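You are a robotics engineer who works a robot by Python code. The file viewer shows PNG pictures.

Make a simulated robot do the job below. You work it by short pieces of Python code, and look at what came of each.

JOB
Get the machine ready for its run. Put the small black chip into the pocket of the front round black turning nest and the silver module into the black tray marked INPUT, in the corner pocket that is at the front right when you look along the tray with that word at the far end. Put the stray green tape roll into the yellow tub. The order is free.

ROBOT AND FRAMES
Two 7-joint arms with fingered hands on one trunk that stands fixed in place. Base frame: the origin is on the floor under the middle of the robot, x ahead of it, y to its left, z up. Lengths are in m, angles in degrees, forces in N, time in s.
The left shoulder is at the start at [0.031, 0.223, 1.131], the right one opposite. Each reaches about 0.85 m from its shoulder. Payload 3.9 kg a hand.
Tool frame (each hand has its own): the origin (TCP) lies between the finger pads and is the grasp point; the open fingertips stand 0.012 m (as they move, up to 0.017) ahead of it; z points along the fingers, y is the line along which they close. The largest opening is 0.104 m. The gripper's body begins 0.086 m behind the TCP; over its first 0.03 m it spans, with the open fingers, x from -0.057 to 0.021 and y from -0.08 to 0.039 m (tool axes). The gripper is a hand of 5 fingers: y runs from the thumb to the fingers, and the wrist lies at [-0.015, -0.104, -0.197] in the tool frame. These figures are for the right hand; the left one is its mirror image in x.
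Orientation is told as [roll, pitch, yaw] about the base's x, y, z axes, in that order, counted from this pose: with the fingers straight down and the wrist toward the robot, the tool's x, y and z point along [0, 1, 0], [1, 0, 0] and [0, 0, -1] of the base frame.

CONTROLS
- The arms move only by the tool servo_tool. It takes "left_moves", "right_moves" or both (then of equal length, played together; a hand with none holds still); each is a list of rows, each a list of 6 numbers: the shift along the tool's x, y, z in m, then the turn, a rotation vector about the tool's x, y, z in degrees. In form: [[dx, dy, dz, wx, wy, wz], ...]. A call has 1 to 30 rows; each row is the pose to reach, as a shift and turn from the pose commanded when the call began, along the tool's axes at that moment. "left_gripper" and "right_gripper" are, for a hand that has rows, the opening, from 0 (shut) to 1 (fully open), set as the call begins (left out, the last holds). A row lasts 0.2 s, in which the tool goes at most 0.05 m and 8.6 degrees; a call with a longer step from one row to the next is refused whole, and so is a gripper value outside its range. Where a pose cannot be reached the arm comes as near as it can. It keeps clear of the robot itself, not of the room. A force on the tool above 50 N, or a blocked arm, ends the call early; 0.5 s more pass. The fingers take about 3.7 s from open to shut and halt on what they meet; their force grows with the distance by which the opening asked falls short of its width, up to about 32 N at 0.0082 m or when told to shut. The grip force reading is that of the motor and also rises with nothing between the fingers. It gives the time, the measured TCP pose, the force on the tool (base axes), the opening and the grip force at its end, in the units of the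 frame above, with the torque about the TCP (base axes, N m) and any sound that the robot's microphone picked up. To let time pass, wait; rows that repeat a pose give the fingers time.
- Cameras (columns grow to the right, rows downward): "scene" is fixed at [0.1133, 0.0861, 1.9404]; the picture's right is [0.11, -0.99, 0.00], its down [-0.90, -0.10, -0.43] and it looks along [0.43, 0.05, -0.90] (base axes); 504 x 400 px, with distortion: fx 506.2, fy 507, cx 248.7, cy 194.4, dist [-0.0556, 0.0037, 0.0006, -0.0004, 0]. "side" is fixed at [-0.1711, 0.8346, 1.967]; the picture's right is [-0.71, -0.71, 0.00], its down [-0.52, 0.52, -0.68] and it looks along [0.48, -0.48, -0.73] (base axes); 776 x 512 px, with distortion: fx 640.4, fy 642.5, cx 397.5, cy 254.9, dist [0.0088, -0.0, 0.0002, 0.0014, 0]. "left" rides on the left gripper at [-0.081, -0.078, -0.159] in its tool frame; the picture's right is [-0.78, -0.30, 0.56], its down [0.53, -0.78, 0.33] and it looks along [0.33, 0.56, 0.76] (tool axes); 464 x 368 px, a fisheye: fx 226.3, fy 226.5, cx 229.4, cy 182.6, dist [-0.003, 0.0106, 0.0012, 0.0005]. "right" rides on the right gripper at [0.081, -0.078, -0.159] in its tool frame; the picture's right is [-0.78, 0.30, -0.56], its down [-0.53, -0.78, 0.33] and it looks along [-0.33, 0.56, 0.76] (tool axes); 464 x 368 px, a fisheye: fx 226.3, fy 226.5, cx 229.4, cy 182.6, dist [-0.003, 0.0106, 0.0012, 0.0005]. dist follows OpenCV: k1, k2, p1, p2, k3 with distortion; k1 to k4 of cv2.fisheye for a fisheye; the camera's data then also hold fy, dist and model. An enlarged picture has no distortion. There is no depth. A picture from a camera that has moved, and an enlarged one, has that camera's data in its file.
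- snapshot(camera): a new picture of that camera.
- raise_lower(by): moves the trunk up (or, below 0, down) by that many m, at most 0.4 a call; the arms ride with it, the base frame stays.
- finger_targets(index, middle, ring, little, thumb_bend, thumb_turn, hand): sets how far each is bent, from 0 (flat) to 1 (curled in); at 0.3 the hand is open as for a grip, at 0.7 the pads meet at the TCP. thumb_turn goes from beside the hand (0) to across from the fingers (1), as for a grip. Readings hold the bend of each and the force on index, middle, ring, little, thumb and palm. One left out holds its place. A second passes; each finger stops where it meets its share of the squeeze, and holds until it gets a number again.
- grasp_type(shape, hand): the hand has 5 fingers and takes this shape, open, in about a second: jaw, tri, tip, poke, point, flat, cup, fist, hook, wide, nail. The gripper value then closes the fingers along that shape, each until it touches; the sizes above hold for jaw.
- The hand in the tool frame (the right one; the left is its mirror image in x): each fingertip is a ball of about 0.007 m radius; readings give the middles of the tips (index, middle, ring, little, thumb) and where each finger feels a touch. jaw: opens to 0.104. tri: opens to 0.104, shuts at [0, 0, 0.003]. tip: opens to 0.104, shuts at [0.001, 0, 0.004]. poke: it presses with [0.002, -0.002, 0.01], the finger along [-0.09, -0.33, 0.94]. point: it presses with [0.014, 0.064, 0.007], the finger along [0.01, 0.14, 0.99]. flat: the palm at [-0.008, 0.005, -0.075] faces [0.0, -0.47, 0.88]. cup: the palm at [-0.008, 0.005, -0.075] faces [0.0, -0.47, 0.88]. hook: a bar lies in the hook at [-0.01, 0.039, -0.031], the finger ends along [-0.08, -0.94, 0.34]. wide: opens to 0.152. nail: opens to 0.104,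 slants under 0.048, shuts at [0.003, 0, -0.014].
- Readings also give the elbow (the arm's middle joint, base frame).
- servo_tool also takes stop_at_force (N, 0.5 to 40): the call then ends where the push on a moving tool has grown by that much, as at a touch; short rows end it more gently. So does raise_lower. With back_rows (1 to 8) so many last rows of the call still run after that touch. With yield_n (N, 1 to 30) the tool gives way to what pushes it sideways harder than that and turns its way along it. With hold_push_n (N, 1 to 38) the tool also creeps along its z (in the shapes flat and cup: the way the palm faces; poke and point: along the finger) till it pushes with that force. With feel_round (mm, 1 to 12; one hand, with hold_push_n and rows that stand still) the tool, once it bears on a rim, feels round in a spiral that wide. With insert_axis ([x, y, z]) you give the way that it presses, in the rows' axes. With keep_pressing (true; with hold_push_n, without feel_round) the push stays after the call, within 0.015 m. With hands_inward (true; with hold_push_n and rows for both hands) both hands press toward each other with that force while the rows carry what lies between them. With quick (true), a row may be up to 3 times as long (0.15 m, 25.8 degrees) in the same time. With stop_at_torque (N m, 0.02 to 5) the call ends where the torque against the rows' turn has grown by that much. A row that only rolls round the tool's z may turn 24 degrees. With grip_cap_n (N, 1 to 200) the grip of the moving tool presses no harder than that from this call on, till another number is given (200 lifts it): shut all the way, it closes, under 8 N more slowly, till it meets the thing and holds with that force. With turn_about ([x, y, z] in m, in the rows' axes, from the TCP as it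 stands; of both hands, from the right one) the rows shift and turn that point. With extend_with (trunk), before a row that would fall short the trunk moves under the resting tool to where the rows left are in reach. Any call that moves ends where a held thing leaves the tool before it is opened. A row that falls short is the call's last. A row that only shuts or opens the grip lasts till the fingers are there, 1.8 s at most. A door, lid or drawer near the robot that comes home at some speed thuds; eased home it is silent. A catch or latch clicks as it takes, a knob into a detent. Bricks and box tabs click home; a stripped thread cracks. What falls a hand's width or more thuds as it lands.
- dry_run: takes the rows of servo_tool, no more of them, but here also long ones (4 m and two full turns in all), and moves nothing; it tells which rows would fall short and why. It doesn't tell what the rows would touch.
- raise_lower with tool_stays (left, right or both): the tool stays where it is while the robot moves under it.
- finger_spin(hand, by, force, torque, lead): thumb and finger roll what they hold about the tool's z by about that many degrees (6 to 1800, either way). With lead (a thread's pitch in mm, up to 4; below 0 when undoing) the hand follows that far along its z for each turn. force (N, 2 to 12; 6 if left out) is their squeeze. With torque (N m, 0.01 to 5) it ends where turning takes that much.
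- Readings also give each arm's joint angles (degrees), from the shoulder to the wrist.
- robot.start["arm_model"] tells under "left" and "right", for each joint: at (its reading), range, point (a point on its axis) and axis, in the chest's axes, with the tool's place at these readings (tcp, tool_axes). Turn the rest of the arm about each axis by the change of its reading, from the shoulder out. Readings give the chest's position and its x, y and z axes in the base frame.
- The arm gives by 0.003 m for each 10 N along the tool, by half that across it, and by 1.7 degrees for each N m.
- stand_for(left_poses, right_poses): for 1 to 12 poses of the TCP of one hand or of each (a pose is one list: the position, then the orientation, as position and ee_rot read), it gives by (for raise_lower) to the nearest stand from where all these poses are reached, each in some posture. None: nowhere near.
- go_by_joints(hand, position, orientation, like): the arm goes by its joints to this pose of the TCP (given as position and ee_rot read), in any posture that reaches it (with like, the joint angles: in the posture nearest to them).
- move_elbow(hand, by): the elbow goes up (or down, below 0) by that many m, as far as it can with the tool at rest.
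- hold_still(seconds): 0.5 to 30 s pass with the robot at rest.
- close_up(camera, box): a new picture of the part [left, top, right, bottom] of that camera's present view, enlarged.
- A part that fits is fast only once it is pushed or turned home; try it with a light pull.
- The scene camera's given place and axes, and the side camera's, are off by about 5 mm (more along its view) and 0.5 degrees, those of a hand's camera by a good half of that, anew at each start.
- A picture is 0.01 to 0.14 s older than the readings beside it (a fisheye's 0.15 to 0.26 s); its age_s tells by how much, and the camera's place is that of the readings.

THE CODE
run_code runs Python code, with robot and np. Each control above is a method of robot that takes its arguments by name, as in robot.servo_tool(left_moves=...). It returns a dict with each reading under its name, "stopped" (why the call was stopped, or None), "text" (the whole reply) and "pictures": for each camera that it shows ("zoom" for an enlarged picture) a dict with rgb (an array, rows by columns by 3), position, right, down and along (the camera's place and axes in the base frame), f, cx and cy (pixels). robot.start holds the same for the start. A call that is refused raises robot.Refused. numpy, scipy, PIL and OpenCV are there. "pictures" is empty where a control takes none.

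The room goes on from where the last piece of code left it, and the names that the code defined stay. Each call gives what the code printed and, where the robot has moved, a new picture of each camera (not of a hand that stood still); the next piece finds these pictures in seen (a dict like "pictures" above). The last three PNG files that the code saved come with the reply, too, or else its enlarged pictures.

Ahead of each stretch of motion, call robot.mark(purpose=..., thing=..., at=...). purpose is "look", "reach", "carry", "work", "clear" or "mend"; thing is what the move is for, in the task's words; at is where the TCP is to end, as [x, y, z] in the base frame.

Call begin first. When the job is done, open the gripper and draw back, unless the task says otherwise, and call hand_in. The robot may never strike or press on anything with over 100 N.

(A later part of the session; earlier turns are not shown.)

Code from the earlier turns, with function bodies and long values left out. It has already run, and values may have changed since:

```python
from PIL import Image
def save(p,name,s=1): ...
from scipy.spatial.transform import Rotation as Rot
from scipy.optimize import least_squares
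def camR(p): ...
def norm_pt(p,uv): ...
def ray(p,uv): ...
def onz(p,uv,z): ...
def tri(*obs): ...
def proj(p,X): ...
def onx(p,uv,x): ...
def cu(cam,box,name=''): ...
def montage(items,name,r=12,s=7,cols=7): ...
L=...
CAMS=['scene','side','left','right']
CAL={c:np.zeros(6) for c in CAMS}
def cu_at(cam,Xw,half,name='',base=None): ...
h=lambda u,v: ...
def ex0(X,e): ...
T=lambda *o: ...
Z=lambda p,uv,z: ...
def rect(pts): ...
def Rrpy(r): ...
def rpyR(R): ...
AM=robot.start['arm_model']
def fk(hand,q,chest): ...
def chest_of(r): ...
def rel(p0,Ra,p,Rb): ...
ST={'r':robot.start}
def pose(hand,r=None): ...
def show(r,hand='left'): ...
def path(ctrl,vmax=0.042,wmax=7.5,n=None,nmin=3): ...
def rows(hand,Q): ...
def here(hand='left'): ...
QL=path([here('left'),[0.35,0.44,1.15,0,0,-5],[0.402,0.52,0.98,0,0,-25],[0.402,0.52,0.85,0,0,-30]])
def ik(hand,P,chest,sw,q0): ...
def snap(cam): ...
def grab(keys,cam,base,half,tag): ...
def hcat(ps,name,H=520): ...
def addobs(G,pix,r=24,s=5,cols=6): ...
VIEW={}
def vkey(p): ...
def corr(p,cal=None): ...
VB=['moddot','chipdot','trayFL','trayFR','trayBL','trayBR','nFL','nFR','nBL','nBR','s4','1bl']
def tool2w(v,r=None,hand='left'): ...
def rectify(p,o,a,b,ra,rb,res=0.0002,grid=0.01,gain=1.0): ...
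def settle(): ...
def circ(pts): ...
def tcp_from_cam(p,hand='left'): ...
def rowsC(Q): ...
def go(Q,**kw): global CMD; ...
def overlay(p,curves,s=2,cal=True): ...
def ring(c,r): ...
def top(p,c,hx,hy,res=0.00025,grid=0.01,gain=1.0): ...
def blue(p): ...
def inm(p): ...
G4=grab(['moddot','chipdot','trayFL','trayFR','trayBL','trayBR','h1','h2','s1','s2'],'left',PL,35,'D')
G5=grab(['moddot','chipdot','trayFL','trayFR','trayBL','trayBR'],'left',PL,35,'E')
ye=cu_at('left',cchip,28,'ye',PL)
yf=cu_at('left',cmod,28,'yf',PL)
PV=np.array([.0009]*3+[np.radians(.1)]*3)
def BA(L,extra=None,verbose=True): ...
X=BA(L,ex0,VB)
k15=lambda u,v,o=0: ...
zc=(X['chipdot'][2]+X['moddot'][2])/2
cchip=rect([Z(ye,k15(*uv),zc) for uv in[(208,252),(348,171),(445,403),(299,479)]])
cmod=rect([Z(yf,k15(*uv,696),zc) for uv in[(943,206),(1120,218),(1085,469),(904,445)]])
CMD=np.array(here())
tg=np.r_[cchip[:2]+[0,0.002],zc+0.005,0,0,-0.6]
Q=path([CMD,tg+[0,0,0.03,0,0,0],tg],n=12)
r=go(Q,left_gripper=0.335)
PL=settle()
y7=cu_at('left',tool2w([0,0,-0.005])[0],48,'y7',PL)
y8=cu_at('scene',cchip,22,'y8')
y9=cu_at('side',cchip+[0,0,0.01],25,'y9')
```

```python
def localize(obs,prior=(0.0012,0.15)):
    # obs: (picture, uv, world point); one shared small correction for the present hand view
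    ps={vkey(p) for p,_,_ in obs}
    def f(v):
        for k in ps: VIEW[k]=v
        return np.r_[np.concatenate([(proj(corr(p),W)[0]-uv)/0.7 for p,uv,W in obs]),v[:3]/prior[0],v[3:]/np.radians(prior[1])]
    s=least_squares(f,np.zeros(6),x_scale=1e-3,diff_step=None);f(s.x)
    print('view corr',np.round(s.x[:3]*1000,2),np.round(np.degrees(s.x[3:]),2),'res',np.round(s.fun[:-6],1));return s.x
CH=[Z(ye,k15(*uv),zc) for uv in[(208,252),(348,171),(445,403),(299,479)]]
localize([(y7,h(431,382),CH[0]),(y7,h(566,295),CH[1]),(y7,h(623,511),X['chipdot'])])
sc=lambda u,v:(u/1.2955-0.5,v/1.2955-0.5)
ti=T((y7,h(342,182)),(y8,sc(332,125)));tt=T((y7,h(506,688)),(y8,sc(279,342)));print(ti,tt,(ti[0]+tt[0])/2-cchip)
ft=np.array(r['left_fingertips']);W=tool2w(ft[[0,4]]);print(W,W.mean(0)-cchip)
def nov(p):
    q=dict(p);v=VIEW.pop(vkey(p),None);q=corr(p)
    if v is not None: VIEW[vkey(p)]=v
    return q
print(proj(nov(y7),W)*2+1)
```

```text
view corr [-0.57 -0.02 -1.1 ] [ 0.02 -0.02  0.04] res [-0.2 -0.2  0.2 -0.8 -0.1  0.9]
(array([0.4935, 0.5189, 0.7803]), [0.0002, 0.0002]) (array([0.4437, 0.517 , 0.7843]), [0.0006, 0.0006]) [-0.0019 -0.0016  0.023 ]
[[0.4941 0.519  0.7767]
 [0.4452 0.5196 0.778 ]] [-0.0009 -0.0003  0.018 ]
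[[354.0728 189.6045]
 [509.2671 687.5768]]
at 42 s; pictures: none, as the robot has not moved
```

```python
q=CMD+[0.0012,0.0003,0,0,0,0]
r=go([q+[0,0,-0.002,0,0,0]]+[q+[0,0,-0.004,0,0,0]]*6,hold_push_n=3)
PL=settle()
y7=cu_at('left',tool2w([0,0,-0.008])[0],48,'y7',PL)
y8=cu_at('scene',cchip,22,'y8')
hcat([y7,y8],'b.png',696)
```

```text
stopped: None t 44.2
  position [0.4703, 0.5224, 0.7505]
  ee_rot [0.1, 0.3, -0.2]
  force [0.2, -0.1, 0.2]
  width 0.0348
  grasp_force 0.2
  finger forces [0.0, 0.0, 0.0, 0.0, 0.1, 0.0]
  fingertips [[-0.0019, 0.024, -0.0137], [0.0088, -0.0038, -0.0469], [0.0249, -0.0069, -0.0544], [0.0369, -0.0082, -0.0614], [-0.0018, -0.0249, -0.0148]]
  joint angles [65.7, 110.5, -46.1, 108.4, 101.4, -46.6, 3.9]
  elbow [0.0643, 0.5376, 0.9788]
  chest [0.0869, 0.0013, 0.9098] [0.9161, -0.0001, -0.401] [-0.049, 0.343]
  + left_mean force [-0.04, 0.08, -0.09]
  + right_mean force [0.05, -0.08, -0.09]
  + left joints allow a turn about the tool's z of [100.0, -200.0]
settled [0.4725 0.5223 0.7516] [ 0.03  0.13 -0.51]
at 44 s; pictures: scene, left, side, b.png
```

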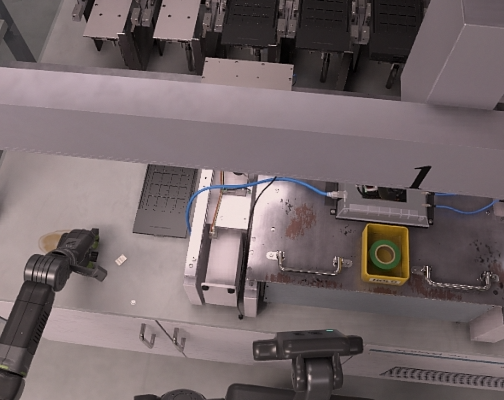

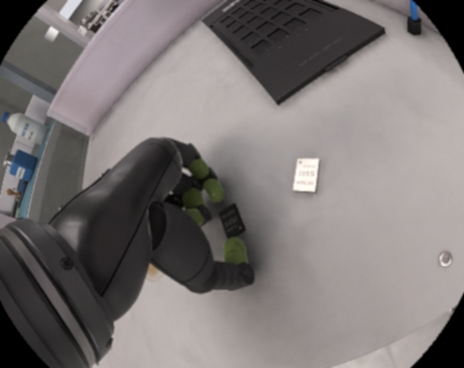

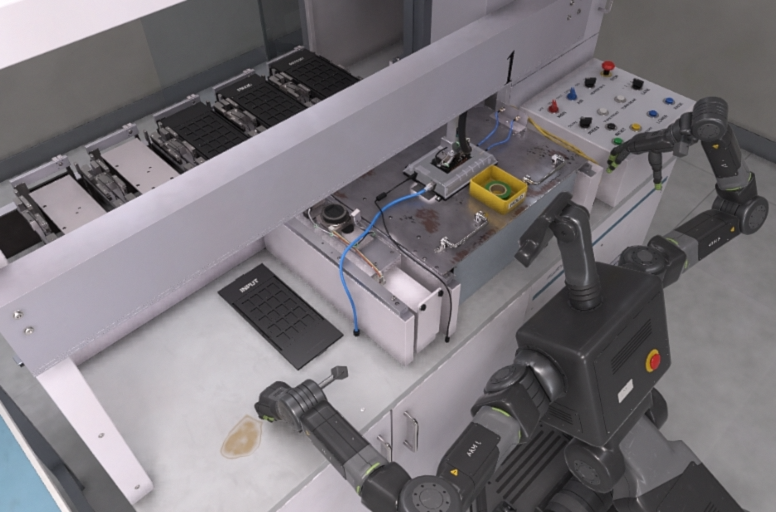

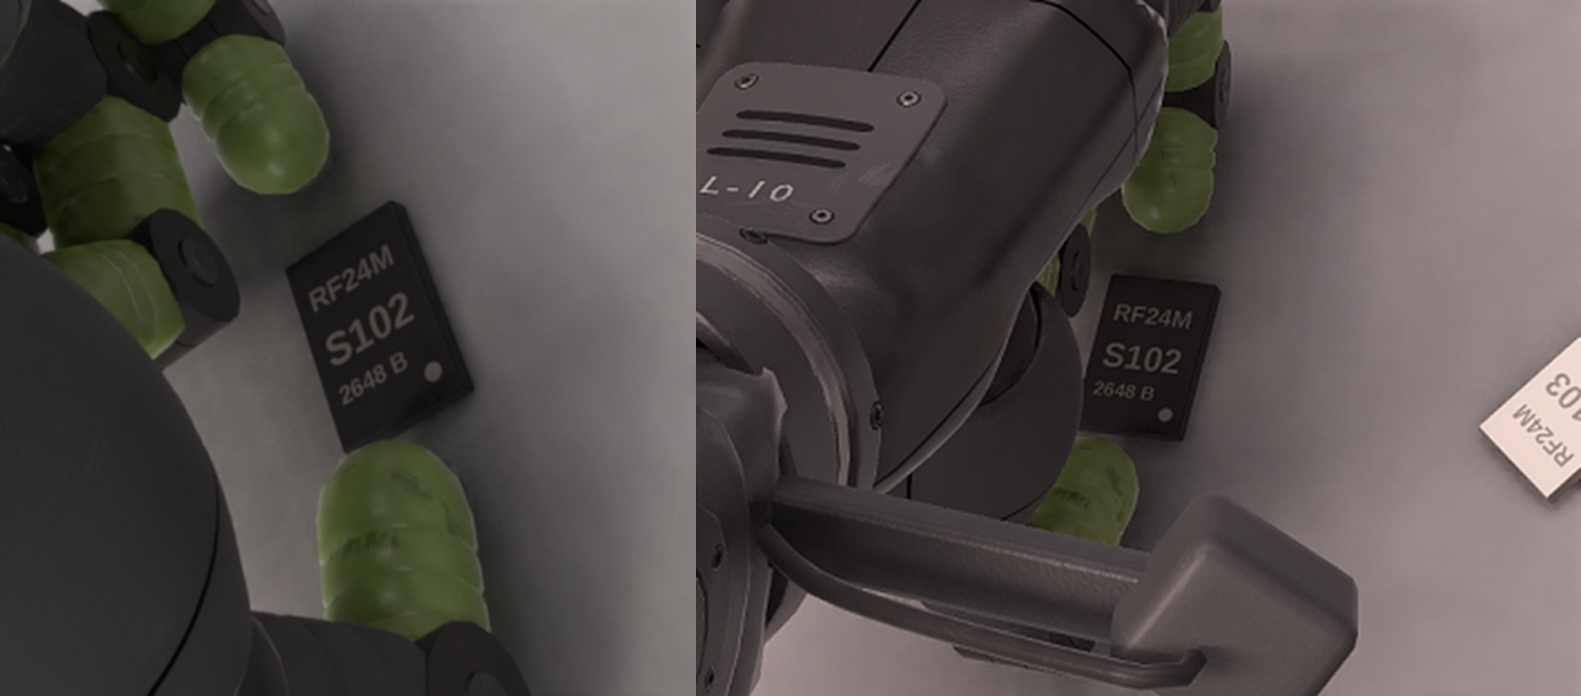

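```python
r=robot.servo_tool(left_moves=[[0]*6]*6,hold_push_n=3);show(r)
if r['left_force'][2]>1.8 or sum(r['left_finger forces'])>1.5:
    r=robot.servo_tool(left_moves=[[0]*6]*2,left_gripper=0,grip_cap_n=5,hold_push_n=3);show(r)
PL=settle()
y7=cu_at('left',tool2w([0,0,-0.008])[0],48,'y7',PL)
y8=cu_at('scene',cchip,22,'y8')
hcat([y7,y8],'b.png',696)
```

```text
stopped: None t 46.0
  position [0.4708, 0.5217, 0.7476]
  ee_rot [0.1, -0.1, -0.3]
  force [-0.4, -0.5, 2.9]
  width 0.0354
  grasp_force 0.0
  finger forces [3.0, 0.0, 0.0, 0.0, 0.1, 0.0]
  fingertips [[-0.0019, 0.024, -0.0137], [0.0088, -0.0038, -0.0469], [0.0249, -0.0069, -0.0544], [0.0369, -0.0082, -0.0614], [-0.0013, -0.0249, -0.0144]]
  joint angles [65.7, 110.6, -46.7, 108.6, 101.1, -45.8, 4.0]
  elbow [0.0643, 0.5376, 0.9788]
  chest [0.0866, 0.001, 0.9098] [0.9162, 0.0001, -0.4006] [-0.049, 0.343]
  + left_mean force [0.04, 0.13, 1.94]
  + left_touch [[-0.0059, 0.02, -0.0066], None, None, None, None]
  + right_mean force [0.1, 0.02, 0.14]
  + left joints allow a turn about the tool's z of [100.0, -70.0]
stopped: None t 47.7
  position [0.4705, 0.5219, 0.7487]
  ee_rot [0.1, -0.2, -0.3]
  force [0.8, 0.6, 4.4]
  width 0.0199
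  grasp_force 4.7
  finger forces [6.3, 0.0, 0.1, 0.1, 5.9, 0.0]
  fingertips [[-0.0035, 0.0178, -0.0149], [0.0089, -0.003, -0.0529], [0.025, -0.0073, -0.0607], [0.0357, -0.0084, -0.0677], [-0.0021, -0.019, -0.0152]]
  joint angles [65.7, 110.7, -46.8, 108.6, 101.2, -45.6, 4.0]
  elbow [0.0649, 0.5364, 0.9798]
  chest [0.0865, 0.0009, 0.9098] [0.9163, 0.0001, -0.4005] [-0.049, 0.343]
  + left_mean force [0.22, 0.41, 3.82]
  + left_touch [[-0.0017, 0.0123, -0.0079], None, None, None, [0.0003, -0.0137, -0.0086]]
  + right_mean force [0.3, 0.09, -0.12]
  + left joints allow a turn about the tool's z of [100.0, -70.0]
settled [0.4717 0.5211 0.7487] [ 0.11 -0.09 -0.52]
at 48 s; pictures: scene, left, side, b.png
```

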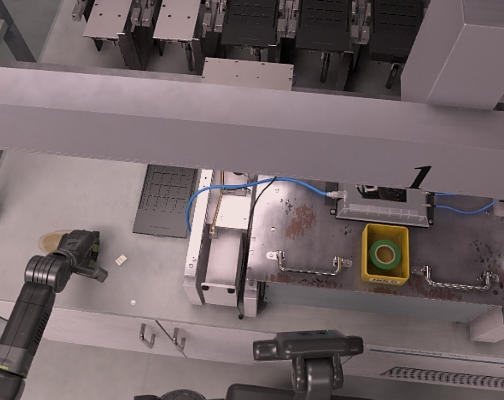

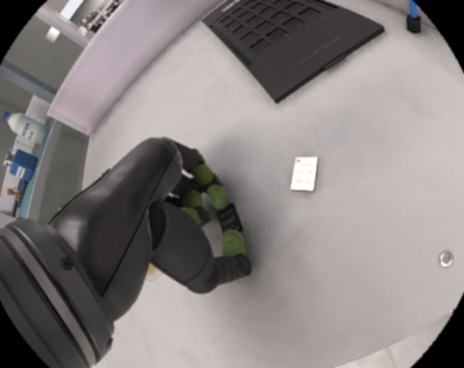

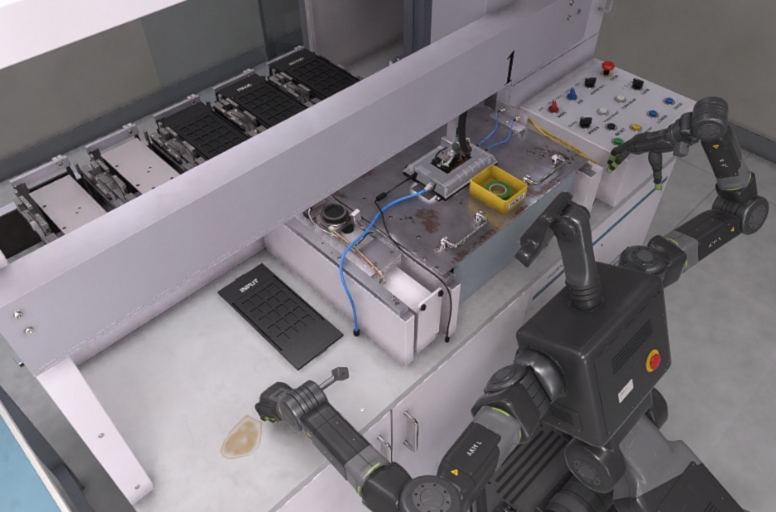

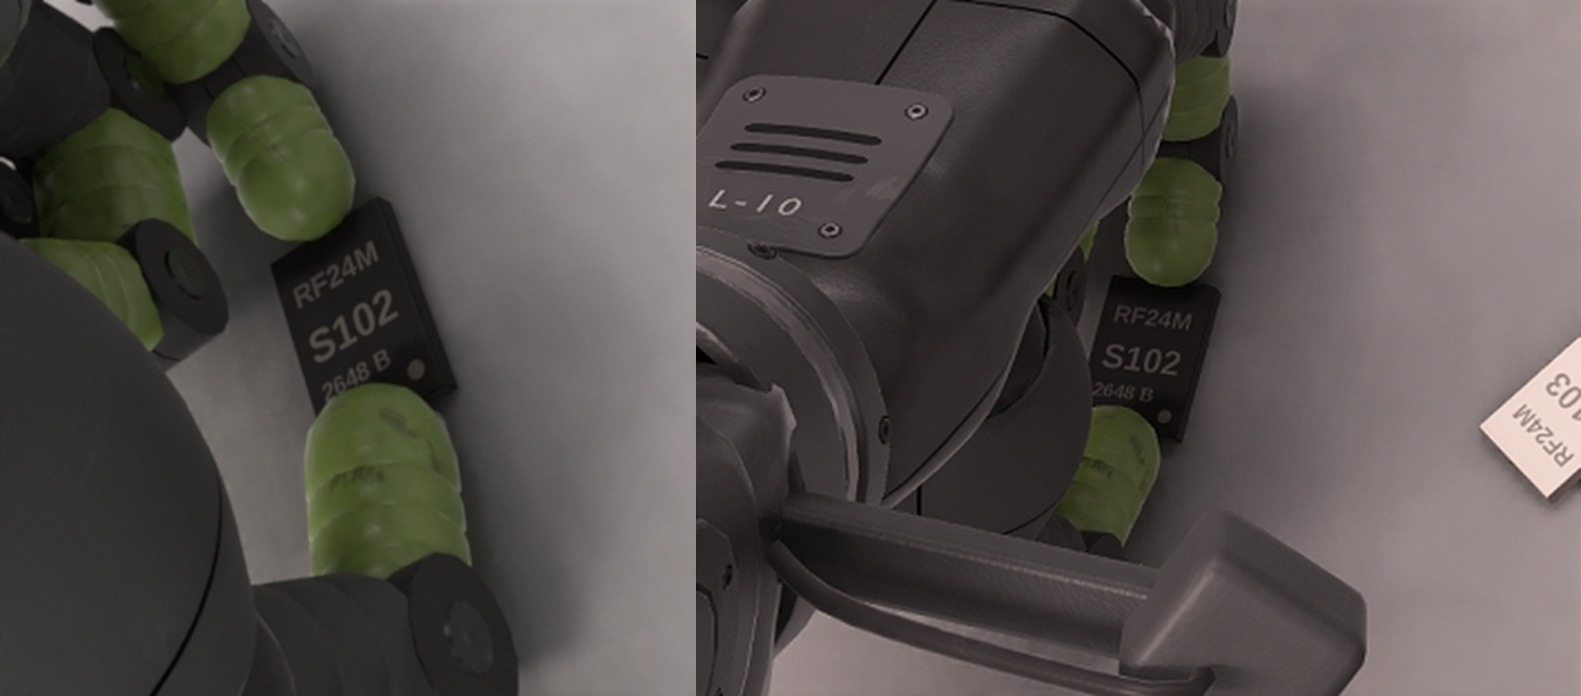

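```python
yg=y7
CMD=np.array(here());CMD[2]-=0.001;CMD[3:]=[0.05,0.05,-0.52]
robot.mark(purpose='carry',thing='small black chip',at=[0.690,0.184,0.967])
r=go([CMD+[0,0,0.008*i,0,0,0] for i in(1,2,3,4)])
PL=settle()
y7=cu_at('left',tool2w([0,0,-0.008])[0],48,'y7',PL)
y8=cu_at('scene',tool2w([0,0,-0.008])[0],22,'y8')
hcat([y7,y8],'b.png',696)
```

```text
stopped: None t 49.8
  position [0.4685, 0.5207, 0.7782]
  ee_rot [0.1, -0.1, -0.3]
  force [0.2, 0.8, -0.6]
  width 0.0188
  grasp_force 5.6
  finger forces [5.1, 0.1, 0.0, 0.0, 5.0, 0.0]
  fingertips [[-0.003, 0.0175, -0.0128], [0.0087, -0.0016, -0.0577], [0.025, -0.0051, -0.0636], [0.0357, -0.0075, -0.0697], [-0.0033, -0.0186, -0.0151]]
  joint angles [66.5, 111.2, -42.1, 107.8, 103.4, -50.9, 3.5]
  elbow [0.0609, 0.5313, 0.9826]
  chest [0.0869, 0.0012, 0.9098] [0.9161, -0.0001, -0.401] [-0.049, 0.343]
  + left_touch [[0.001, 0.012, -0.007], None, None, None, [0.0015, -0.013, -0.0066]]
  + left joints allow a turn about the tool's z of [90.0, -200.0]
settled [0.4692 0.5211 0.7786] [ 0.13 -0.02 -0.51]
at 50 s; pictures: scene, left, side, b.png
```

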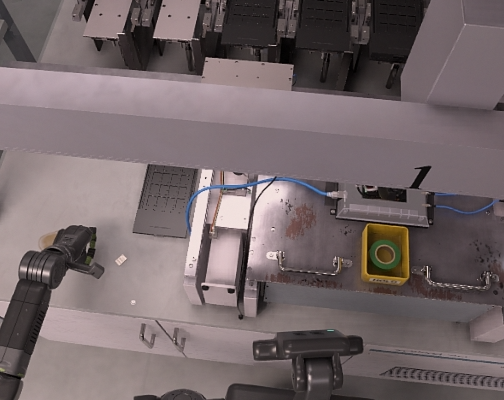

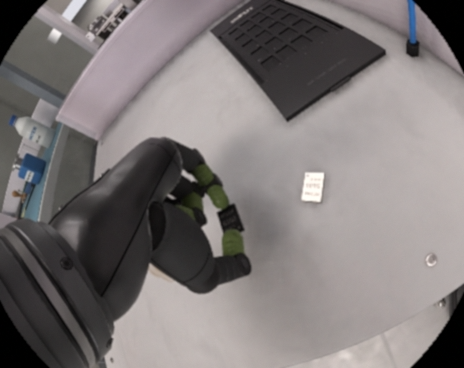

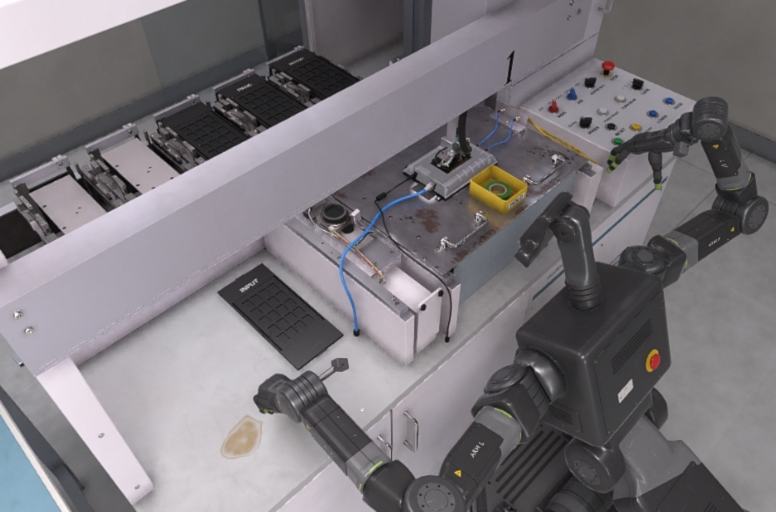

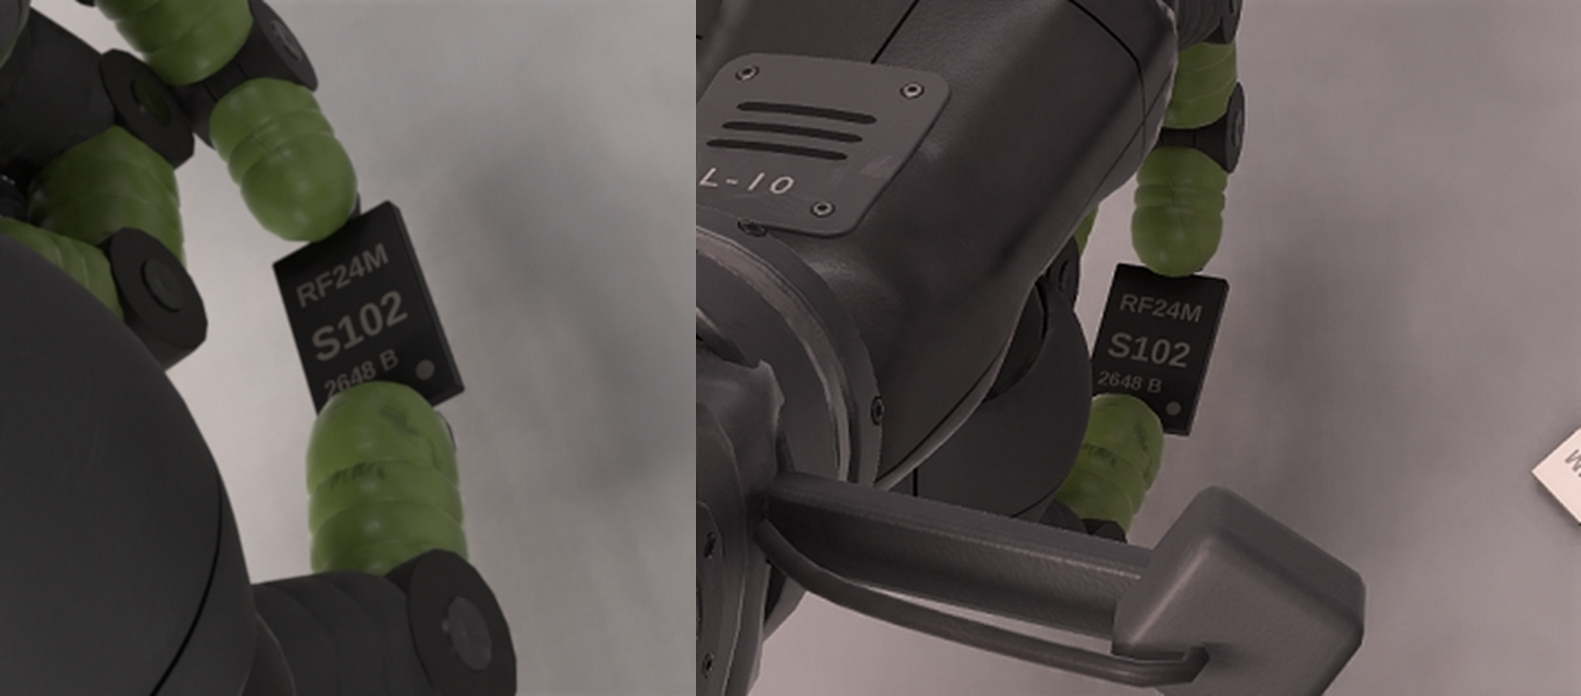

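```python
def sim(q0,Q,chest,hand='left',w=None,kc=0.0):
    q=np.array(q0,float);out=[];rg=np.array(AM[hand]['range']);w=np.ones(7) if w is None else np.array(w)
    p,R,_,_=fk(hand,q,chest);prev=np.r_[p,rpyR(R)]
    for P in Q:
        for a in(0.25,0.5,0.75,1,1):
            t=prev+(P-prev)*a
            p,R,pts,ax=fk(hand,q,chest)
            J=np.r_[np.cross(ax,p-pts).T,ax.T]
            e=np.r_[t[:3]-p,Rot.from_matrix(Rrpy(t[3:])@R.T).as_rotvec()]
            Jp=np.diag(w)@np.linalg.pinv(J@np.diag(w))
            q=q+np.degrees(Jp@e)+(np.eye(7)-Jp@J)@(kc*(rg.mean(1)-q))
            q=np.clip(q,rg[:,0],rg[:,1])
        prev=P;out.append((q.copy(),fk(hand,q,chest)[2]))
    return out
ch0=chest_of(robot.start)
Qa=path([[0.398,0.602,0.768,0,0,-35],[0.398,0.602,0.888,0,0,-35],[0.40,0.52,1.045,0,0,-35],[0.42,0.2,1.045,0,0,-35],[0.465,-0.08,1.045,0,0,-34],[0.4755,-0.1415,1.03,0,0,-34]])
Qb=path([[0.4745,-0.1386,0.97,0,0,-34],[0.472,-0.135,1.05,0,0,-34],[0.42,0.1,1.045,0,0,-34],[0.42,0.35,1.04,0,0,-20],[0.462,0.515,1.035,0,0,0]])
for kc in(0,0.005):
    print(np.round(sim(robot.start['left_joint angles'],QL,ch0,kc=kc)[-1][0]),'real [6.5,52,28.3,91.2,74.4,-88.2,-42]')
    print(np.round(sim([14.2,53.1,21.6,61.9,76.9,-83.7,-70.1],Qa,ch0,kc=kc)[-1][0]),'real [88.1,-0.2,-65,88,54.7,-89.6,45.1]')
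    print(np.round(sim([81.4,2.2,-69,92.5,48.7,-85.9,47.8],Qb,ch0,kc=kc)[-1][0]),'real [61.5,85.2,-37.2,94.6,83.9,-73.8,8.0]')
BOX={'beam':([0.47,-1,1.268],[0.535,0.85,1.41]),'mach':([0.378,-0.43,0.7],[0.9,0.263,0.952]),'bench':([0.338,-1,0],[1,0.95,0.756]),'hose':([0.52,0.05,0.75],[0.62,0.287,0.975])}
def dbox(P,b): return np.linalg.norm(np.maximum(0,np.maximum(np.array(b[0])-P,P-np.array(b[1]))),axis=-1).min()
def clear(Q,kc=0):
    for P,(q,pts) in zip(Q,sim(ST['r']['left_joint angles'],Q,chest_of(ST['r']),kc=kc)):
        a=np.linspace(0,1,12)[:,None];arm=np.r_[pts[1]+(pts[3]-pts[1])*a,pts[3]+(pts[5]-pts[3])*a]
        cam=P[:3]+Rrpy(P[3:])@[-0.081,-0.078,-0.159]
        print(np.round(P[:3],3),round(P[5]),np.round(q).astype(int),'elb',np.round(pts[3],2),'arm',{k:round(float(dbox(arm,b)),3) for k,b in BOX.items()},'cam',round(min(dbox(cam,b) for b in BOX.values()),3))
NEST=np.mean([X[k] for k in('nFL','nFR','nBL','nBR')],0);print(NEST)
tg=np.r_[NEST[:2]+[0.0007,0.0016],0.985,0,0,0]
Q=path([CMD,CMD+[0.005,-0.005,0.08,0,0,0],[0.60,0.46,0.99,0,0,0],[0.685,0.30,1.005,0,0,0],tg+[0,0.01,0.02,0,0,0],tg],vmax=0.035)
clear(Q);clear(Q[:],0.005)
print(robot.dry_run(left_moves=rowsC(Q))['text'])
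```

```text
[  6.  52.  28.  91.  74. -87. -42.] real [6.5,52,28.3,91.2,74.4,-88.2,-42]
[ 80.  -5. -55.  88.  44. -97.  39.] real [88.1,-0.2,-65,88,54.7,-89.6,45.1]
[ 61.  84. -35.  94.  83. -75.   7.] real [61.5,85.2,-37.2,94.6,83.9,-73.8,8.0]
[  7.  51.  28.  91.  74. -88. -43.] real [6.5,52,28.3,91.2,74.4,-88.2,-42]
[ 80.  -5. -55.  88.  45. -97.  39.] real [88.1,-0.2,-65,88,54.7,-89.6,45.1]
[ 51.  82. -23.  94.  81. -78.   7.] real [61.5,85.2,-37.2,94.6,83.9,-73.8,8.0]
[0.6896 0.1823 0.9772]
[0.472 0.52  0.788] -1 [ 66 111 -40 107 104 -53   3] elb [0.07 0.53 0.98] arm {'beam': 0.3, 'mach': 0.254, 'bench': 0.229, 'hose': 0.292} cam 0.177
[0.477 0.518 0.812] -1 [ 65 109 -35 105 104 -58   4] elb [0.07 0.53 0.98] arm {'beam': 0.277, 'mach': 0.254, 'bench': 0.248, 'hose': 0.289} cam 0.175
[0.487 0.512 0.842] 0 [ 62 106 -24 103 102 -65   6] elb [0.09 0.54 0.97] arm {'beam': 0.244, 'mach': 0.254, 'bench': 0.255, 'hose': 0.284} cam 0.175
[0.502 0.503 0.871] 0 [ 49 100  -2  99  98 -75   8] elb [0.12 0.54 0.95] arm {'beam': 0.212, 'mach': 0.254, 'bench': 0.255, 'hose': 0.278} cam 0.175
[0.521 0.493 0.898] 0 [ 31 108  11  95 105 -70   8] elb [0.13 0.53 1.  ] arm {'beam': 0.181, 'mach': 0.254, 'bench': 0.255, 'hose': 0.272} cam 0.168
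[0.541 0.48  0.921] 0 [ 22 115  17  91 111 -68   8] elb [0.15 0.52 1.04] arm {'beam': 0.153, 'mach': 0.25, 'bench': 0.255, 'hose': 0.266} cam 0.164
[0.563 0.465 0.942] 0 [ 16 120  22  86 115 -66   8] elb [0.17 0.5  1.06] arm {'beam': 0.129, 'mach': 0.245, 'bench': 0.255, 'hose': 0.261} cam 0.163
[0.584 0.446 0.961] 0 [ 10 126  25  82 119 -65   8] elb [0.19 0.48 1.08] arm {'beam': 0.11, 'mach': 0.238, 'bench': 0.255, 'hose': 0.256} cam 0.148
[0.606 0.425 0.976] 0 [  6 131  28  77 122 -65   8] elb [0.21 0.46 1.1 ] arm {'beam': 0.095, 'mach': 0.229, 'bench': 0.255, 'hose': 0.25} cam 0.133
[0.625 0.4   0.987] 0 [  2 135  31  74 124 -65  10] elb [0.23 0.45 1.11] arm {'beam': 0.084, 'mach': 0.219, 'bench': 0.255, 'hose': 0.243} cam 0.122
[0.643 0.372 0.995] 0 [ -1 140  32  71 126 -65  11] elb [0.25 0.43 1.12] arm {'beam': 0.076, 'mach': 0.21, 'bench': 0.255, 'hose': 0.233} cam 0.118
[0.657 0.341 1.   ] 0 [ -3 144  34  69 127 -64  14] elb [0.26 0.41 1.13] arm {'beam': 0.073, 'mach': 0.201, 'bench': 0.255, 'hose': 0.224} cam 0.118
[0.669 0.31  1.002] 0 [ -5 147  35  68 128 -64  16] elb [0.27 0.39 1.13] arm {'beam': 0.076, 'mach': 0.194, 'bench': 0.255, 'hose': 0.217} cam 0.121
[0.678 0.277 1.003] 0 [ -7 147  38  67 127 -64  20] elb [0.28 0.39 1.13] arm {'beam': 0.08, 'mach': 0.189, 'bench': 0.255, 'hose': 0.211} cam 0.124
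[0.685 0.244 1.003] 0 [-10 147  43  67 124 -65  24] elb [0.29 0.39 1.12] arm {'beam': 0.082, 'mach': 0.183, 'bench': 0.255, 'hose': 0.205} cam 0.128
[0.689 0.212 1.   ] 0 [-12 147  48  67 120 -66  29] elb [0.3  0.39 1.12] arm {'beam': 0.086, 'mach': 0.176, 'bench': 0.254, 'hose': 0.197} cam 0.133
[0.69  0.19  0.992] 0 [-15 147  53  68 115 -68  34] elb [0.31 0.39 1.11] arm {'beam': 0.094, 'mach': 0.169, 'bench': 0.253, 'hose': 0.187} cam 0.141
[0.69  0.184 0.985] 0 [-17 147  57  69 111 -69  36] elb [0.32 0.39 1.1 ] arm {'beam': 0.099, 'mach': 0.163, 'bench': 0.251, 'hose': 0.18} cam 0.146
[0.472 0.52  0.788] -1 [ 66 111 -40 107 104 -53   3] elb [0.07 0.53 0.98] arm {'beam': 0.3, 'mach': 0.254, 'bench': 0.229, 'hose': 0.292} cam 0.177
[0.477 0.518 0.812] -1 [ 66 109 -35 105 104 -58   4] elb [0.07 0.54 0.98] arm {'beam': 0.277, 'mach': 0.254, 'bench': 0.248, 'hose': 0.289} cam 0.175
[0.487 0.512 0.842] 0 [ 62 105 -24 103 102 -66   6] elb [0.09 0.54 0.97] arm {'beam': 0.244, 'mach': 0.254, 'bench': 0.255, 'hose': 0.284} cam 0.175
[0.502 0.503 0.871] 0 [ 49  99  -1  99  97 -76   9] elb [0.12 0.55 0.95] arm {'beam': 0.212, 'mach': 0.254, 'bench': 0.255, 'hose': 0.278} cam 0.175
[0.521 0.493 0.898] 0 [ 31 107  12  95 104 -71   9] elb [0.13 0.53 1.  ] arm {'beam': 0.181, 'mach': 0.253, 'bench': 0.255, 'hose': 0.272} cam 0.168
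[0.541 0.48  0.921] 0 [ 22 114  18  91 110 -68   8] elb [0.15 0.52 1.03] arm {'beam': 0.153, 'mach': 0.25, 'bench': 0.255, 'hose': 0.266} cam 0.164
[0.563 0.465 0.942] 0 [ 15 120  23  86 114 -67   8] elb [0.17 0.5  1.06] arm {'beam': 0.129, 'mach': 0.245, 'bench': 0.255, 'hose': 0.261} cam 0.163
[0.584 0.446 0.961] 0 [ 10 125  27  82 118 -66   8] elb [0.19 0.49 1.08] arm {'beam': 0.11, 'mach': 0.237, 'bench': 0.255, 'hose': 0.256} cam 0.148
[0.606 0.425 0.976] 0 [  5 130  30  77 121 -66   9] elb [0.21 0.47 1.1 ] arm {'beam': 0.095, 'mach': 0.229, 'bench': 0.255, 'hose': 0.25} cam 0.133
[0.625 0.4   0.987] 0 [  1 134  33  74 122 -66  10] elb [0.23 0.45 1.11] arm {'beam': 0.084, 'mach': 0.219, 'bench': 0.255, 'hose': 0.242} cam 0.122
[0.643 0.372 0.995] 0 [ -2 139  35  71 124 -66  12] elb [0.25 0.43 1.12] arm {'beam': 0.076, 'mach': 0.209, 'bench': 0.255, 'hose': 0.233} cam 0.118
[0.657 0.341 1.   ] 0 [ -4 143  37  69 125 -65  15] elb [0.26 0.41 1.12] arm {'beam': 0.073, 'mach': 0.2, 'bench': 0.255, 'hose': 0.224} cam 0.118
[0.669 0.31  1.002] 0 [ -6 146  39  68 125 -65  17] elb [0.28 0.39 1.13] arm {'beam': 0.075, 'mach': 0.191, 'bench': 0.255, 'hose': 0.215} cam 0.121
[0.678 0.277 1.003] 0 [ -8 147  41  67 125 -65  21] elb [0.29 0.39 1.13] arm {'beam': 0.078, 'mach': 0.186, 'bench': 0.255, 'hose': 0.21} cam 0.124
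[0.685 0.244 1.003] 0 [-11 147  45  67 122 -66  25] elb [0.29 0.39 1.12] arm {'beam': 0.081, 'mach': 0.181, 'bench': 0.255, 'hose': 0.204} cam 0.128
[0.689 0.212 1.   ] 0 [-13 147  50  67 118 -67  30] elb [0.3  0.39 1.11] arm {'beam': 0.086, 'mach': 0.174, 'bench': 0.254, 'hose': 0.196} cam 0.133
[0.69  0.19  0.992] 0 [-16 147  55  68 114 -68  34] elb [0.31 0.39 1.11] arm {'beam': 0.093, 'mach': 0.167, 'bench': 0.252, 'hose': 0.186} cam 0.141
[0.69  0.184 0.985] 0 [-18 147  58  69 110 -70  36] elb [0.32 0.39 1.1 ] arm {'beam': 0.099, 'mach': 0.162, 'bench': 0.251, 'hose': 0.18} cam 0.146
every row is in reach
left fingertips at the last pose, as now bent (base frame): [[0.705, 0.182, 0.998], [0.686, 0.194, 1.042], [0.683, 0.21, 1.049], [0.681, 0.221, 1.054], [0.669, 0.182, 1.0]]
at 50 s; pictures: scene, side
```

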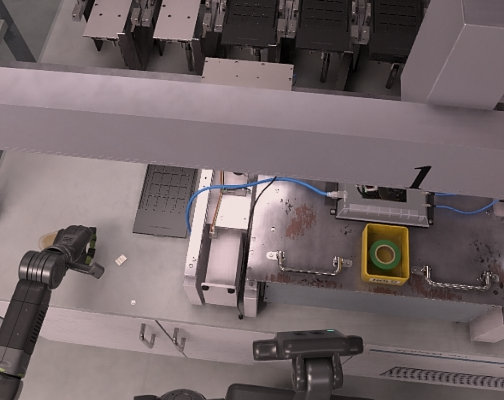

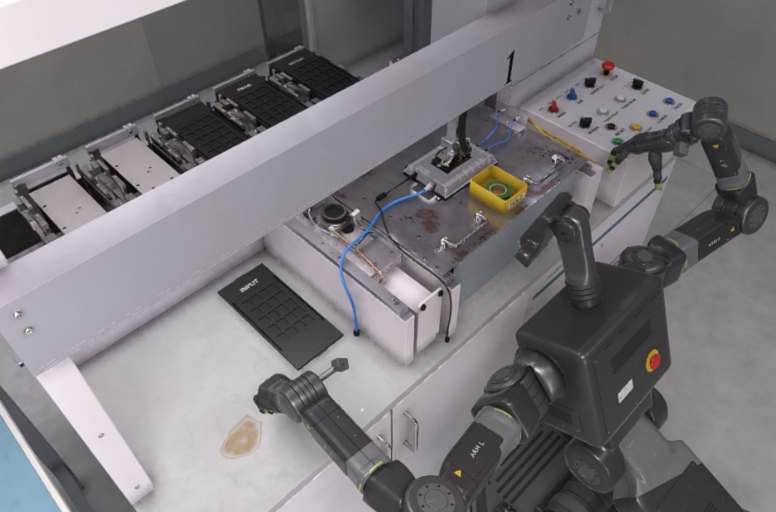

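```python
p_,R_,pts,ax=fk('left',ST['r']['left_joint angles'],chest_of(ST['r']))
w=cu_at('side',pts[5],45,'w');w2=cu_at('scene',pts[5],40,'w2')
def ring3(c,n,r):
    u=np.cross(n,[0,0,1.]);u/=np.linalg.norm(u);v=np.cross(n,u);a=np.linspace(0,2*np.pi,50)[:,None];return c+r*(np.cos(a)*u+np.sin(a)*v)
cv_=[ring3(pts[5]+d*ax[5],ax[5],0.034) for d in(-0.035,0.035)]
hcat([overlay(w,cv_,1),overlay(w2,cv_,1)],'a.png',None)
Q=path([CMD,CMD+[0.005,-0.005,0.08,0,0,0],[0.60,0.46,0.98,0,0,0],[0.685,0.30,0.996,0,0,0],tg+[0,0.01,0.01,0,0,0],tg],vmax=0.035)
print(np.round(Q[:,:3],3))
rest=[[0.69,0.3,0.995,0,0,0],[0.62,0.40,0.95,0,0,-20],[0.52,0.45,0.86,0,0,-70],[0.469,0.4505,0.80,0,0,-115],[0.469,0.4505,0.748,0,0,-127.6],[0.469,0.4505,0.785,0,0,-127.6],[0.634,0.332,0.785,0,0,-90],[0.634,0.332,0.754,0,0,-90]]
print(robot.dry_run(left_moves=rowsC(np.r_[Q,rest]))['text'].split('\n')[0])
```

```text
[[0.472 0.52  0.788]
 [0.477 0.518 0.811]
 [0.487 0.512 0.841]
 [0.502 0.503 0.869]
 [0.521 0.493 0.895]
 [0.542 0.479 0.917]
 [0.563 0.464 0.937]
 [0.585 0.446 0.954]
 [0.606 0.424 0.968]
 [0.626 0.399 0.978]
 [0.643 0.372 0.986]
 [0.657 0.342 0.99 ]
 [0.669 0.311 0.993]
 [0.678 0.279 0.994]
 [0.684 0.246 0.994]
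 [0.688 0.215 0.993]
 [0.69  0.191 0.989]
 [0.69  0.184 0.985]]
every row is in reach
at 50 s; pictures: scene, side, a.png
```

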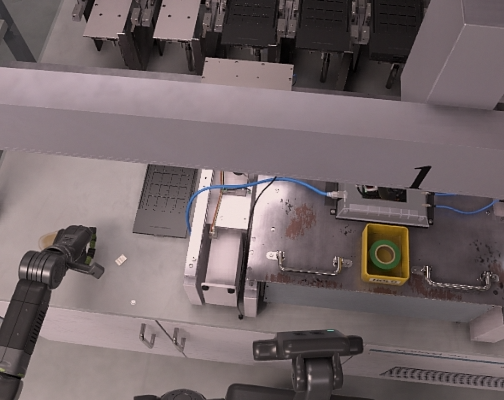

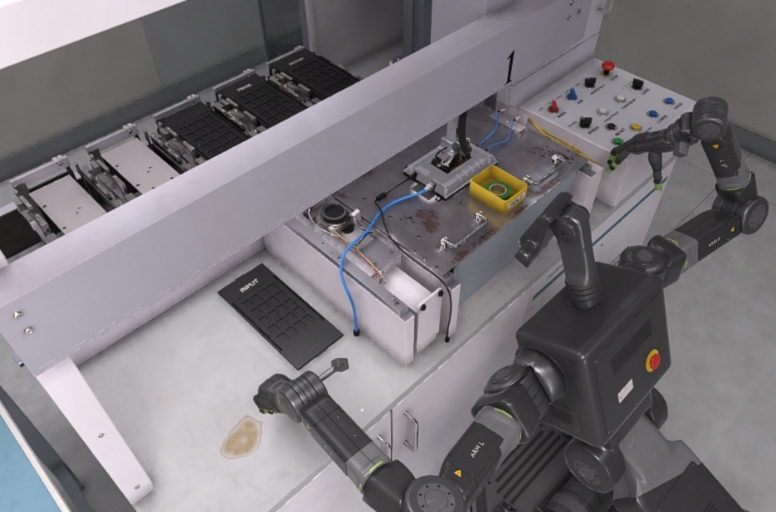

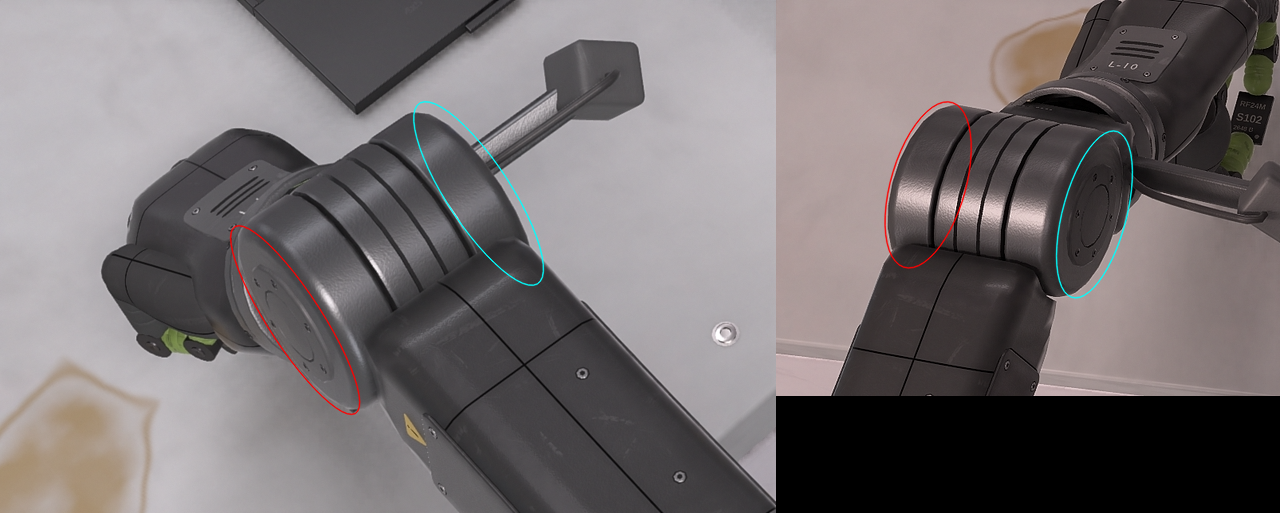

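```python
Q=path([CMD,CMD+[0.005,-0.005,0.08,0,0,0],[0.60,0.46,0.98,0,0,0],[0.685,0.30,0.996,0,0,0],tg+[0,0.01,0.01,0,0,0],tg],vmax=0.026)
print(len(Q))
robot.mark(purpose='carry',thing='small black chip',at=[0.690,0.184,0.968])
r=go(Q)
PL=settle()
y7=cu_at('left',tool2w([0,0,0.002])[0],62,'y7',PL)
y8=cu_at('side',NEST+[0,0,0.01],22,'y8')
hcat([y7],'b.png',928);hcat([y8],'a.png',None)
```

```text
23
stopped: None t 57.1
  position [0.6866, 0.1846, 0.9852]
  ee_rot [0.0, -0.4, 0.0]
  force [0.1, 0.0, -0.3]
  width 0.0193
  grasp_force 5.5
  finger forces [5.7, 0.1, 0.1, 0.0, 5.8, 0.0]
  fingertips [[-0.003, 0.0175, -0.0128], [0.0087, -0.0016, -0.0577], [0.025, -0.0051, -0.0636], [0.0357, -0.0075, -0.0697], [-0.0033, -0.0186, -0.0151]]
  joint angles [136.8, 29.6, -72.5, 69.4, 74.7, -95.0, 37.3]
  elbow [0.3903, 0.3681, 1.0162]
  chest [0.0879, -0.0003, 0.91] [0.9144, 0.0005, -0.4047] [-0.049, 0.343]
  + left_touch [[0.0012, 0.0129, -0.0079], None, None, None, [0.0007, -0.0127, -0.007]]
  + left joints allow a turn about the tool's z of [70.0, -80.0]
settled [0.6879 0.186  0.9852] [ 0.12 -0.32 -0.09]
at 57 s; pictures: scene, left, side, b.png, a.png
```

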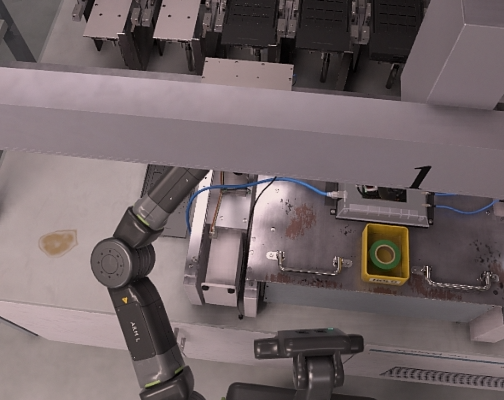

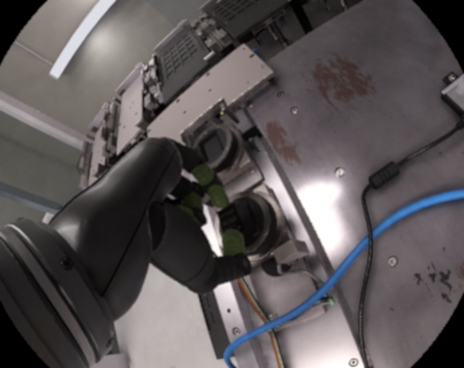

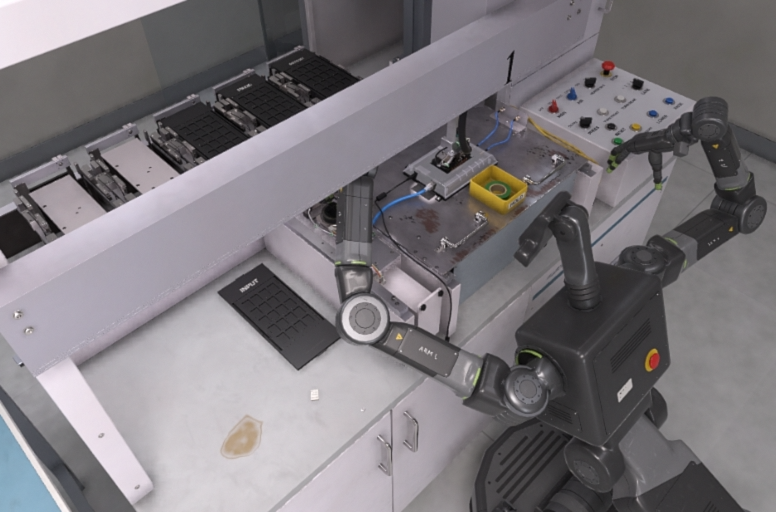

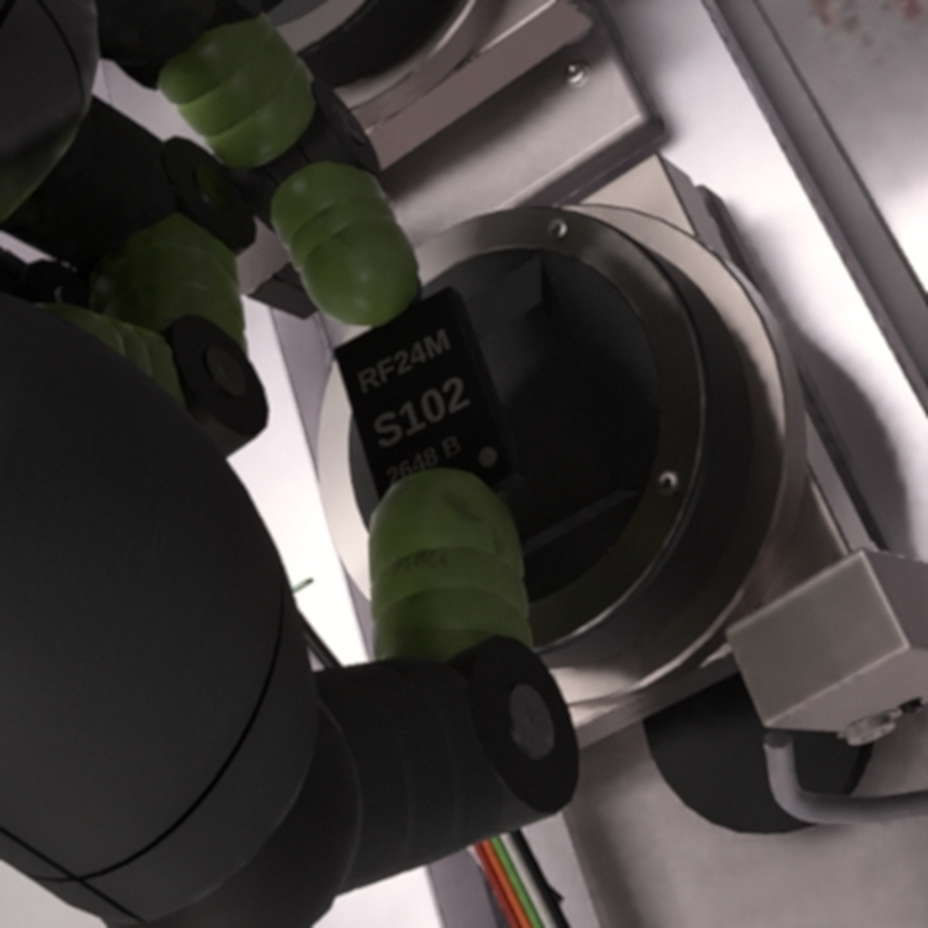

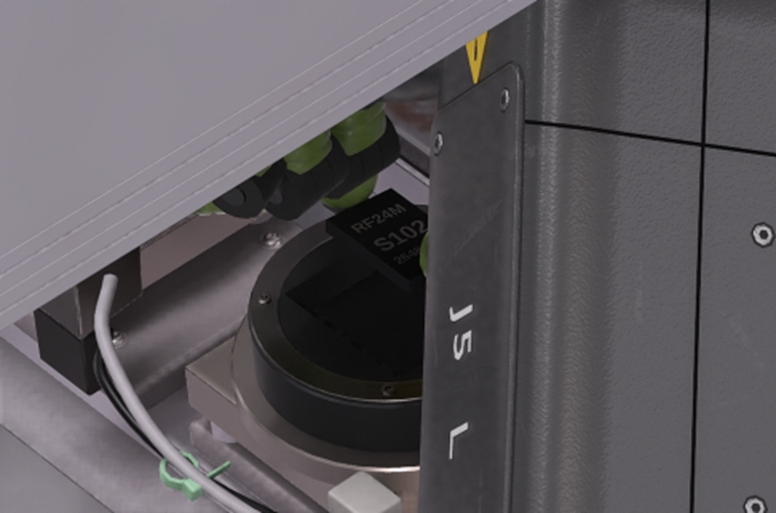

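```python
def bright(p,g=2.0):
    return (255*(p['rgb']/255.)**(1/g)).astype(np.uint8)
G6=grab(['nFR','nBR','led','s6','s7','s8','s3','h2'],'left',PL,35,'F')
ya=cu_at('left',tool2w([-0.002,0,-0.003])[0],40,'ya',PL)
montage(G6,'c.png',r=24,s=5,cols=6)
hcat([bright(ya)],'b.png',928)
Image.fromarray(bright(y8)[150:420,220:490]).resize((1080,1080),Image.BICUBIC).save('a.png')
print([vkey(p) for _,p,_ in G6],vkey(ya))
```

```text
[('left', np.float64(0.6089), np.float64(0.1048), np.float64(1.1436)), ('left', np.float64(0.6089), np.float64(0.1048), np.float64(1.1436)), ('left', np.float64(0.6089), np.float64(0.1048), np.float64(1.1436)), ('left', np.float64(0.6089), np.float64(0.1048), np.float64(1.1436)), ('left', np.float64(0.6089), np.float64(0.1048), np.float64(1.1436)), ('left', np.float64(0.6089), np.float64(0.1048), np.float64(1.1436)), ('left', np.float64(0.6089), np.float64(0.1048), np.float64(1.1436)), ('left', np.float64(0.6089), np.float64(0.1048), np.float64(1.1436))] ('left', np.float64(0.6089), np.float64(0.1048), np.float64(1.1436))
at 57 s; pictures: c.png, b.png, a.png
```

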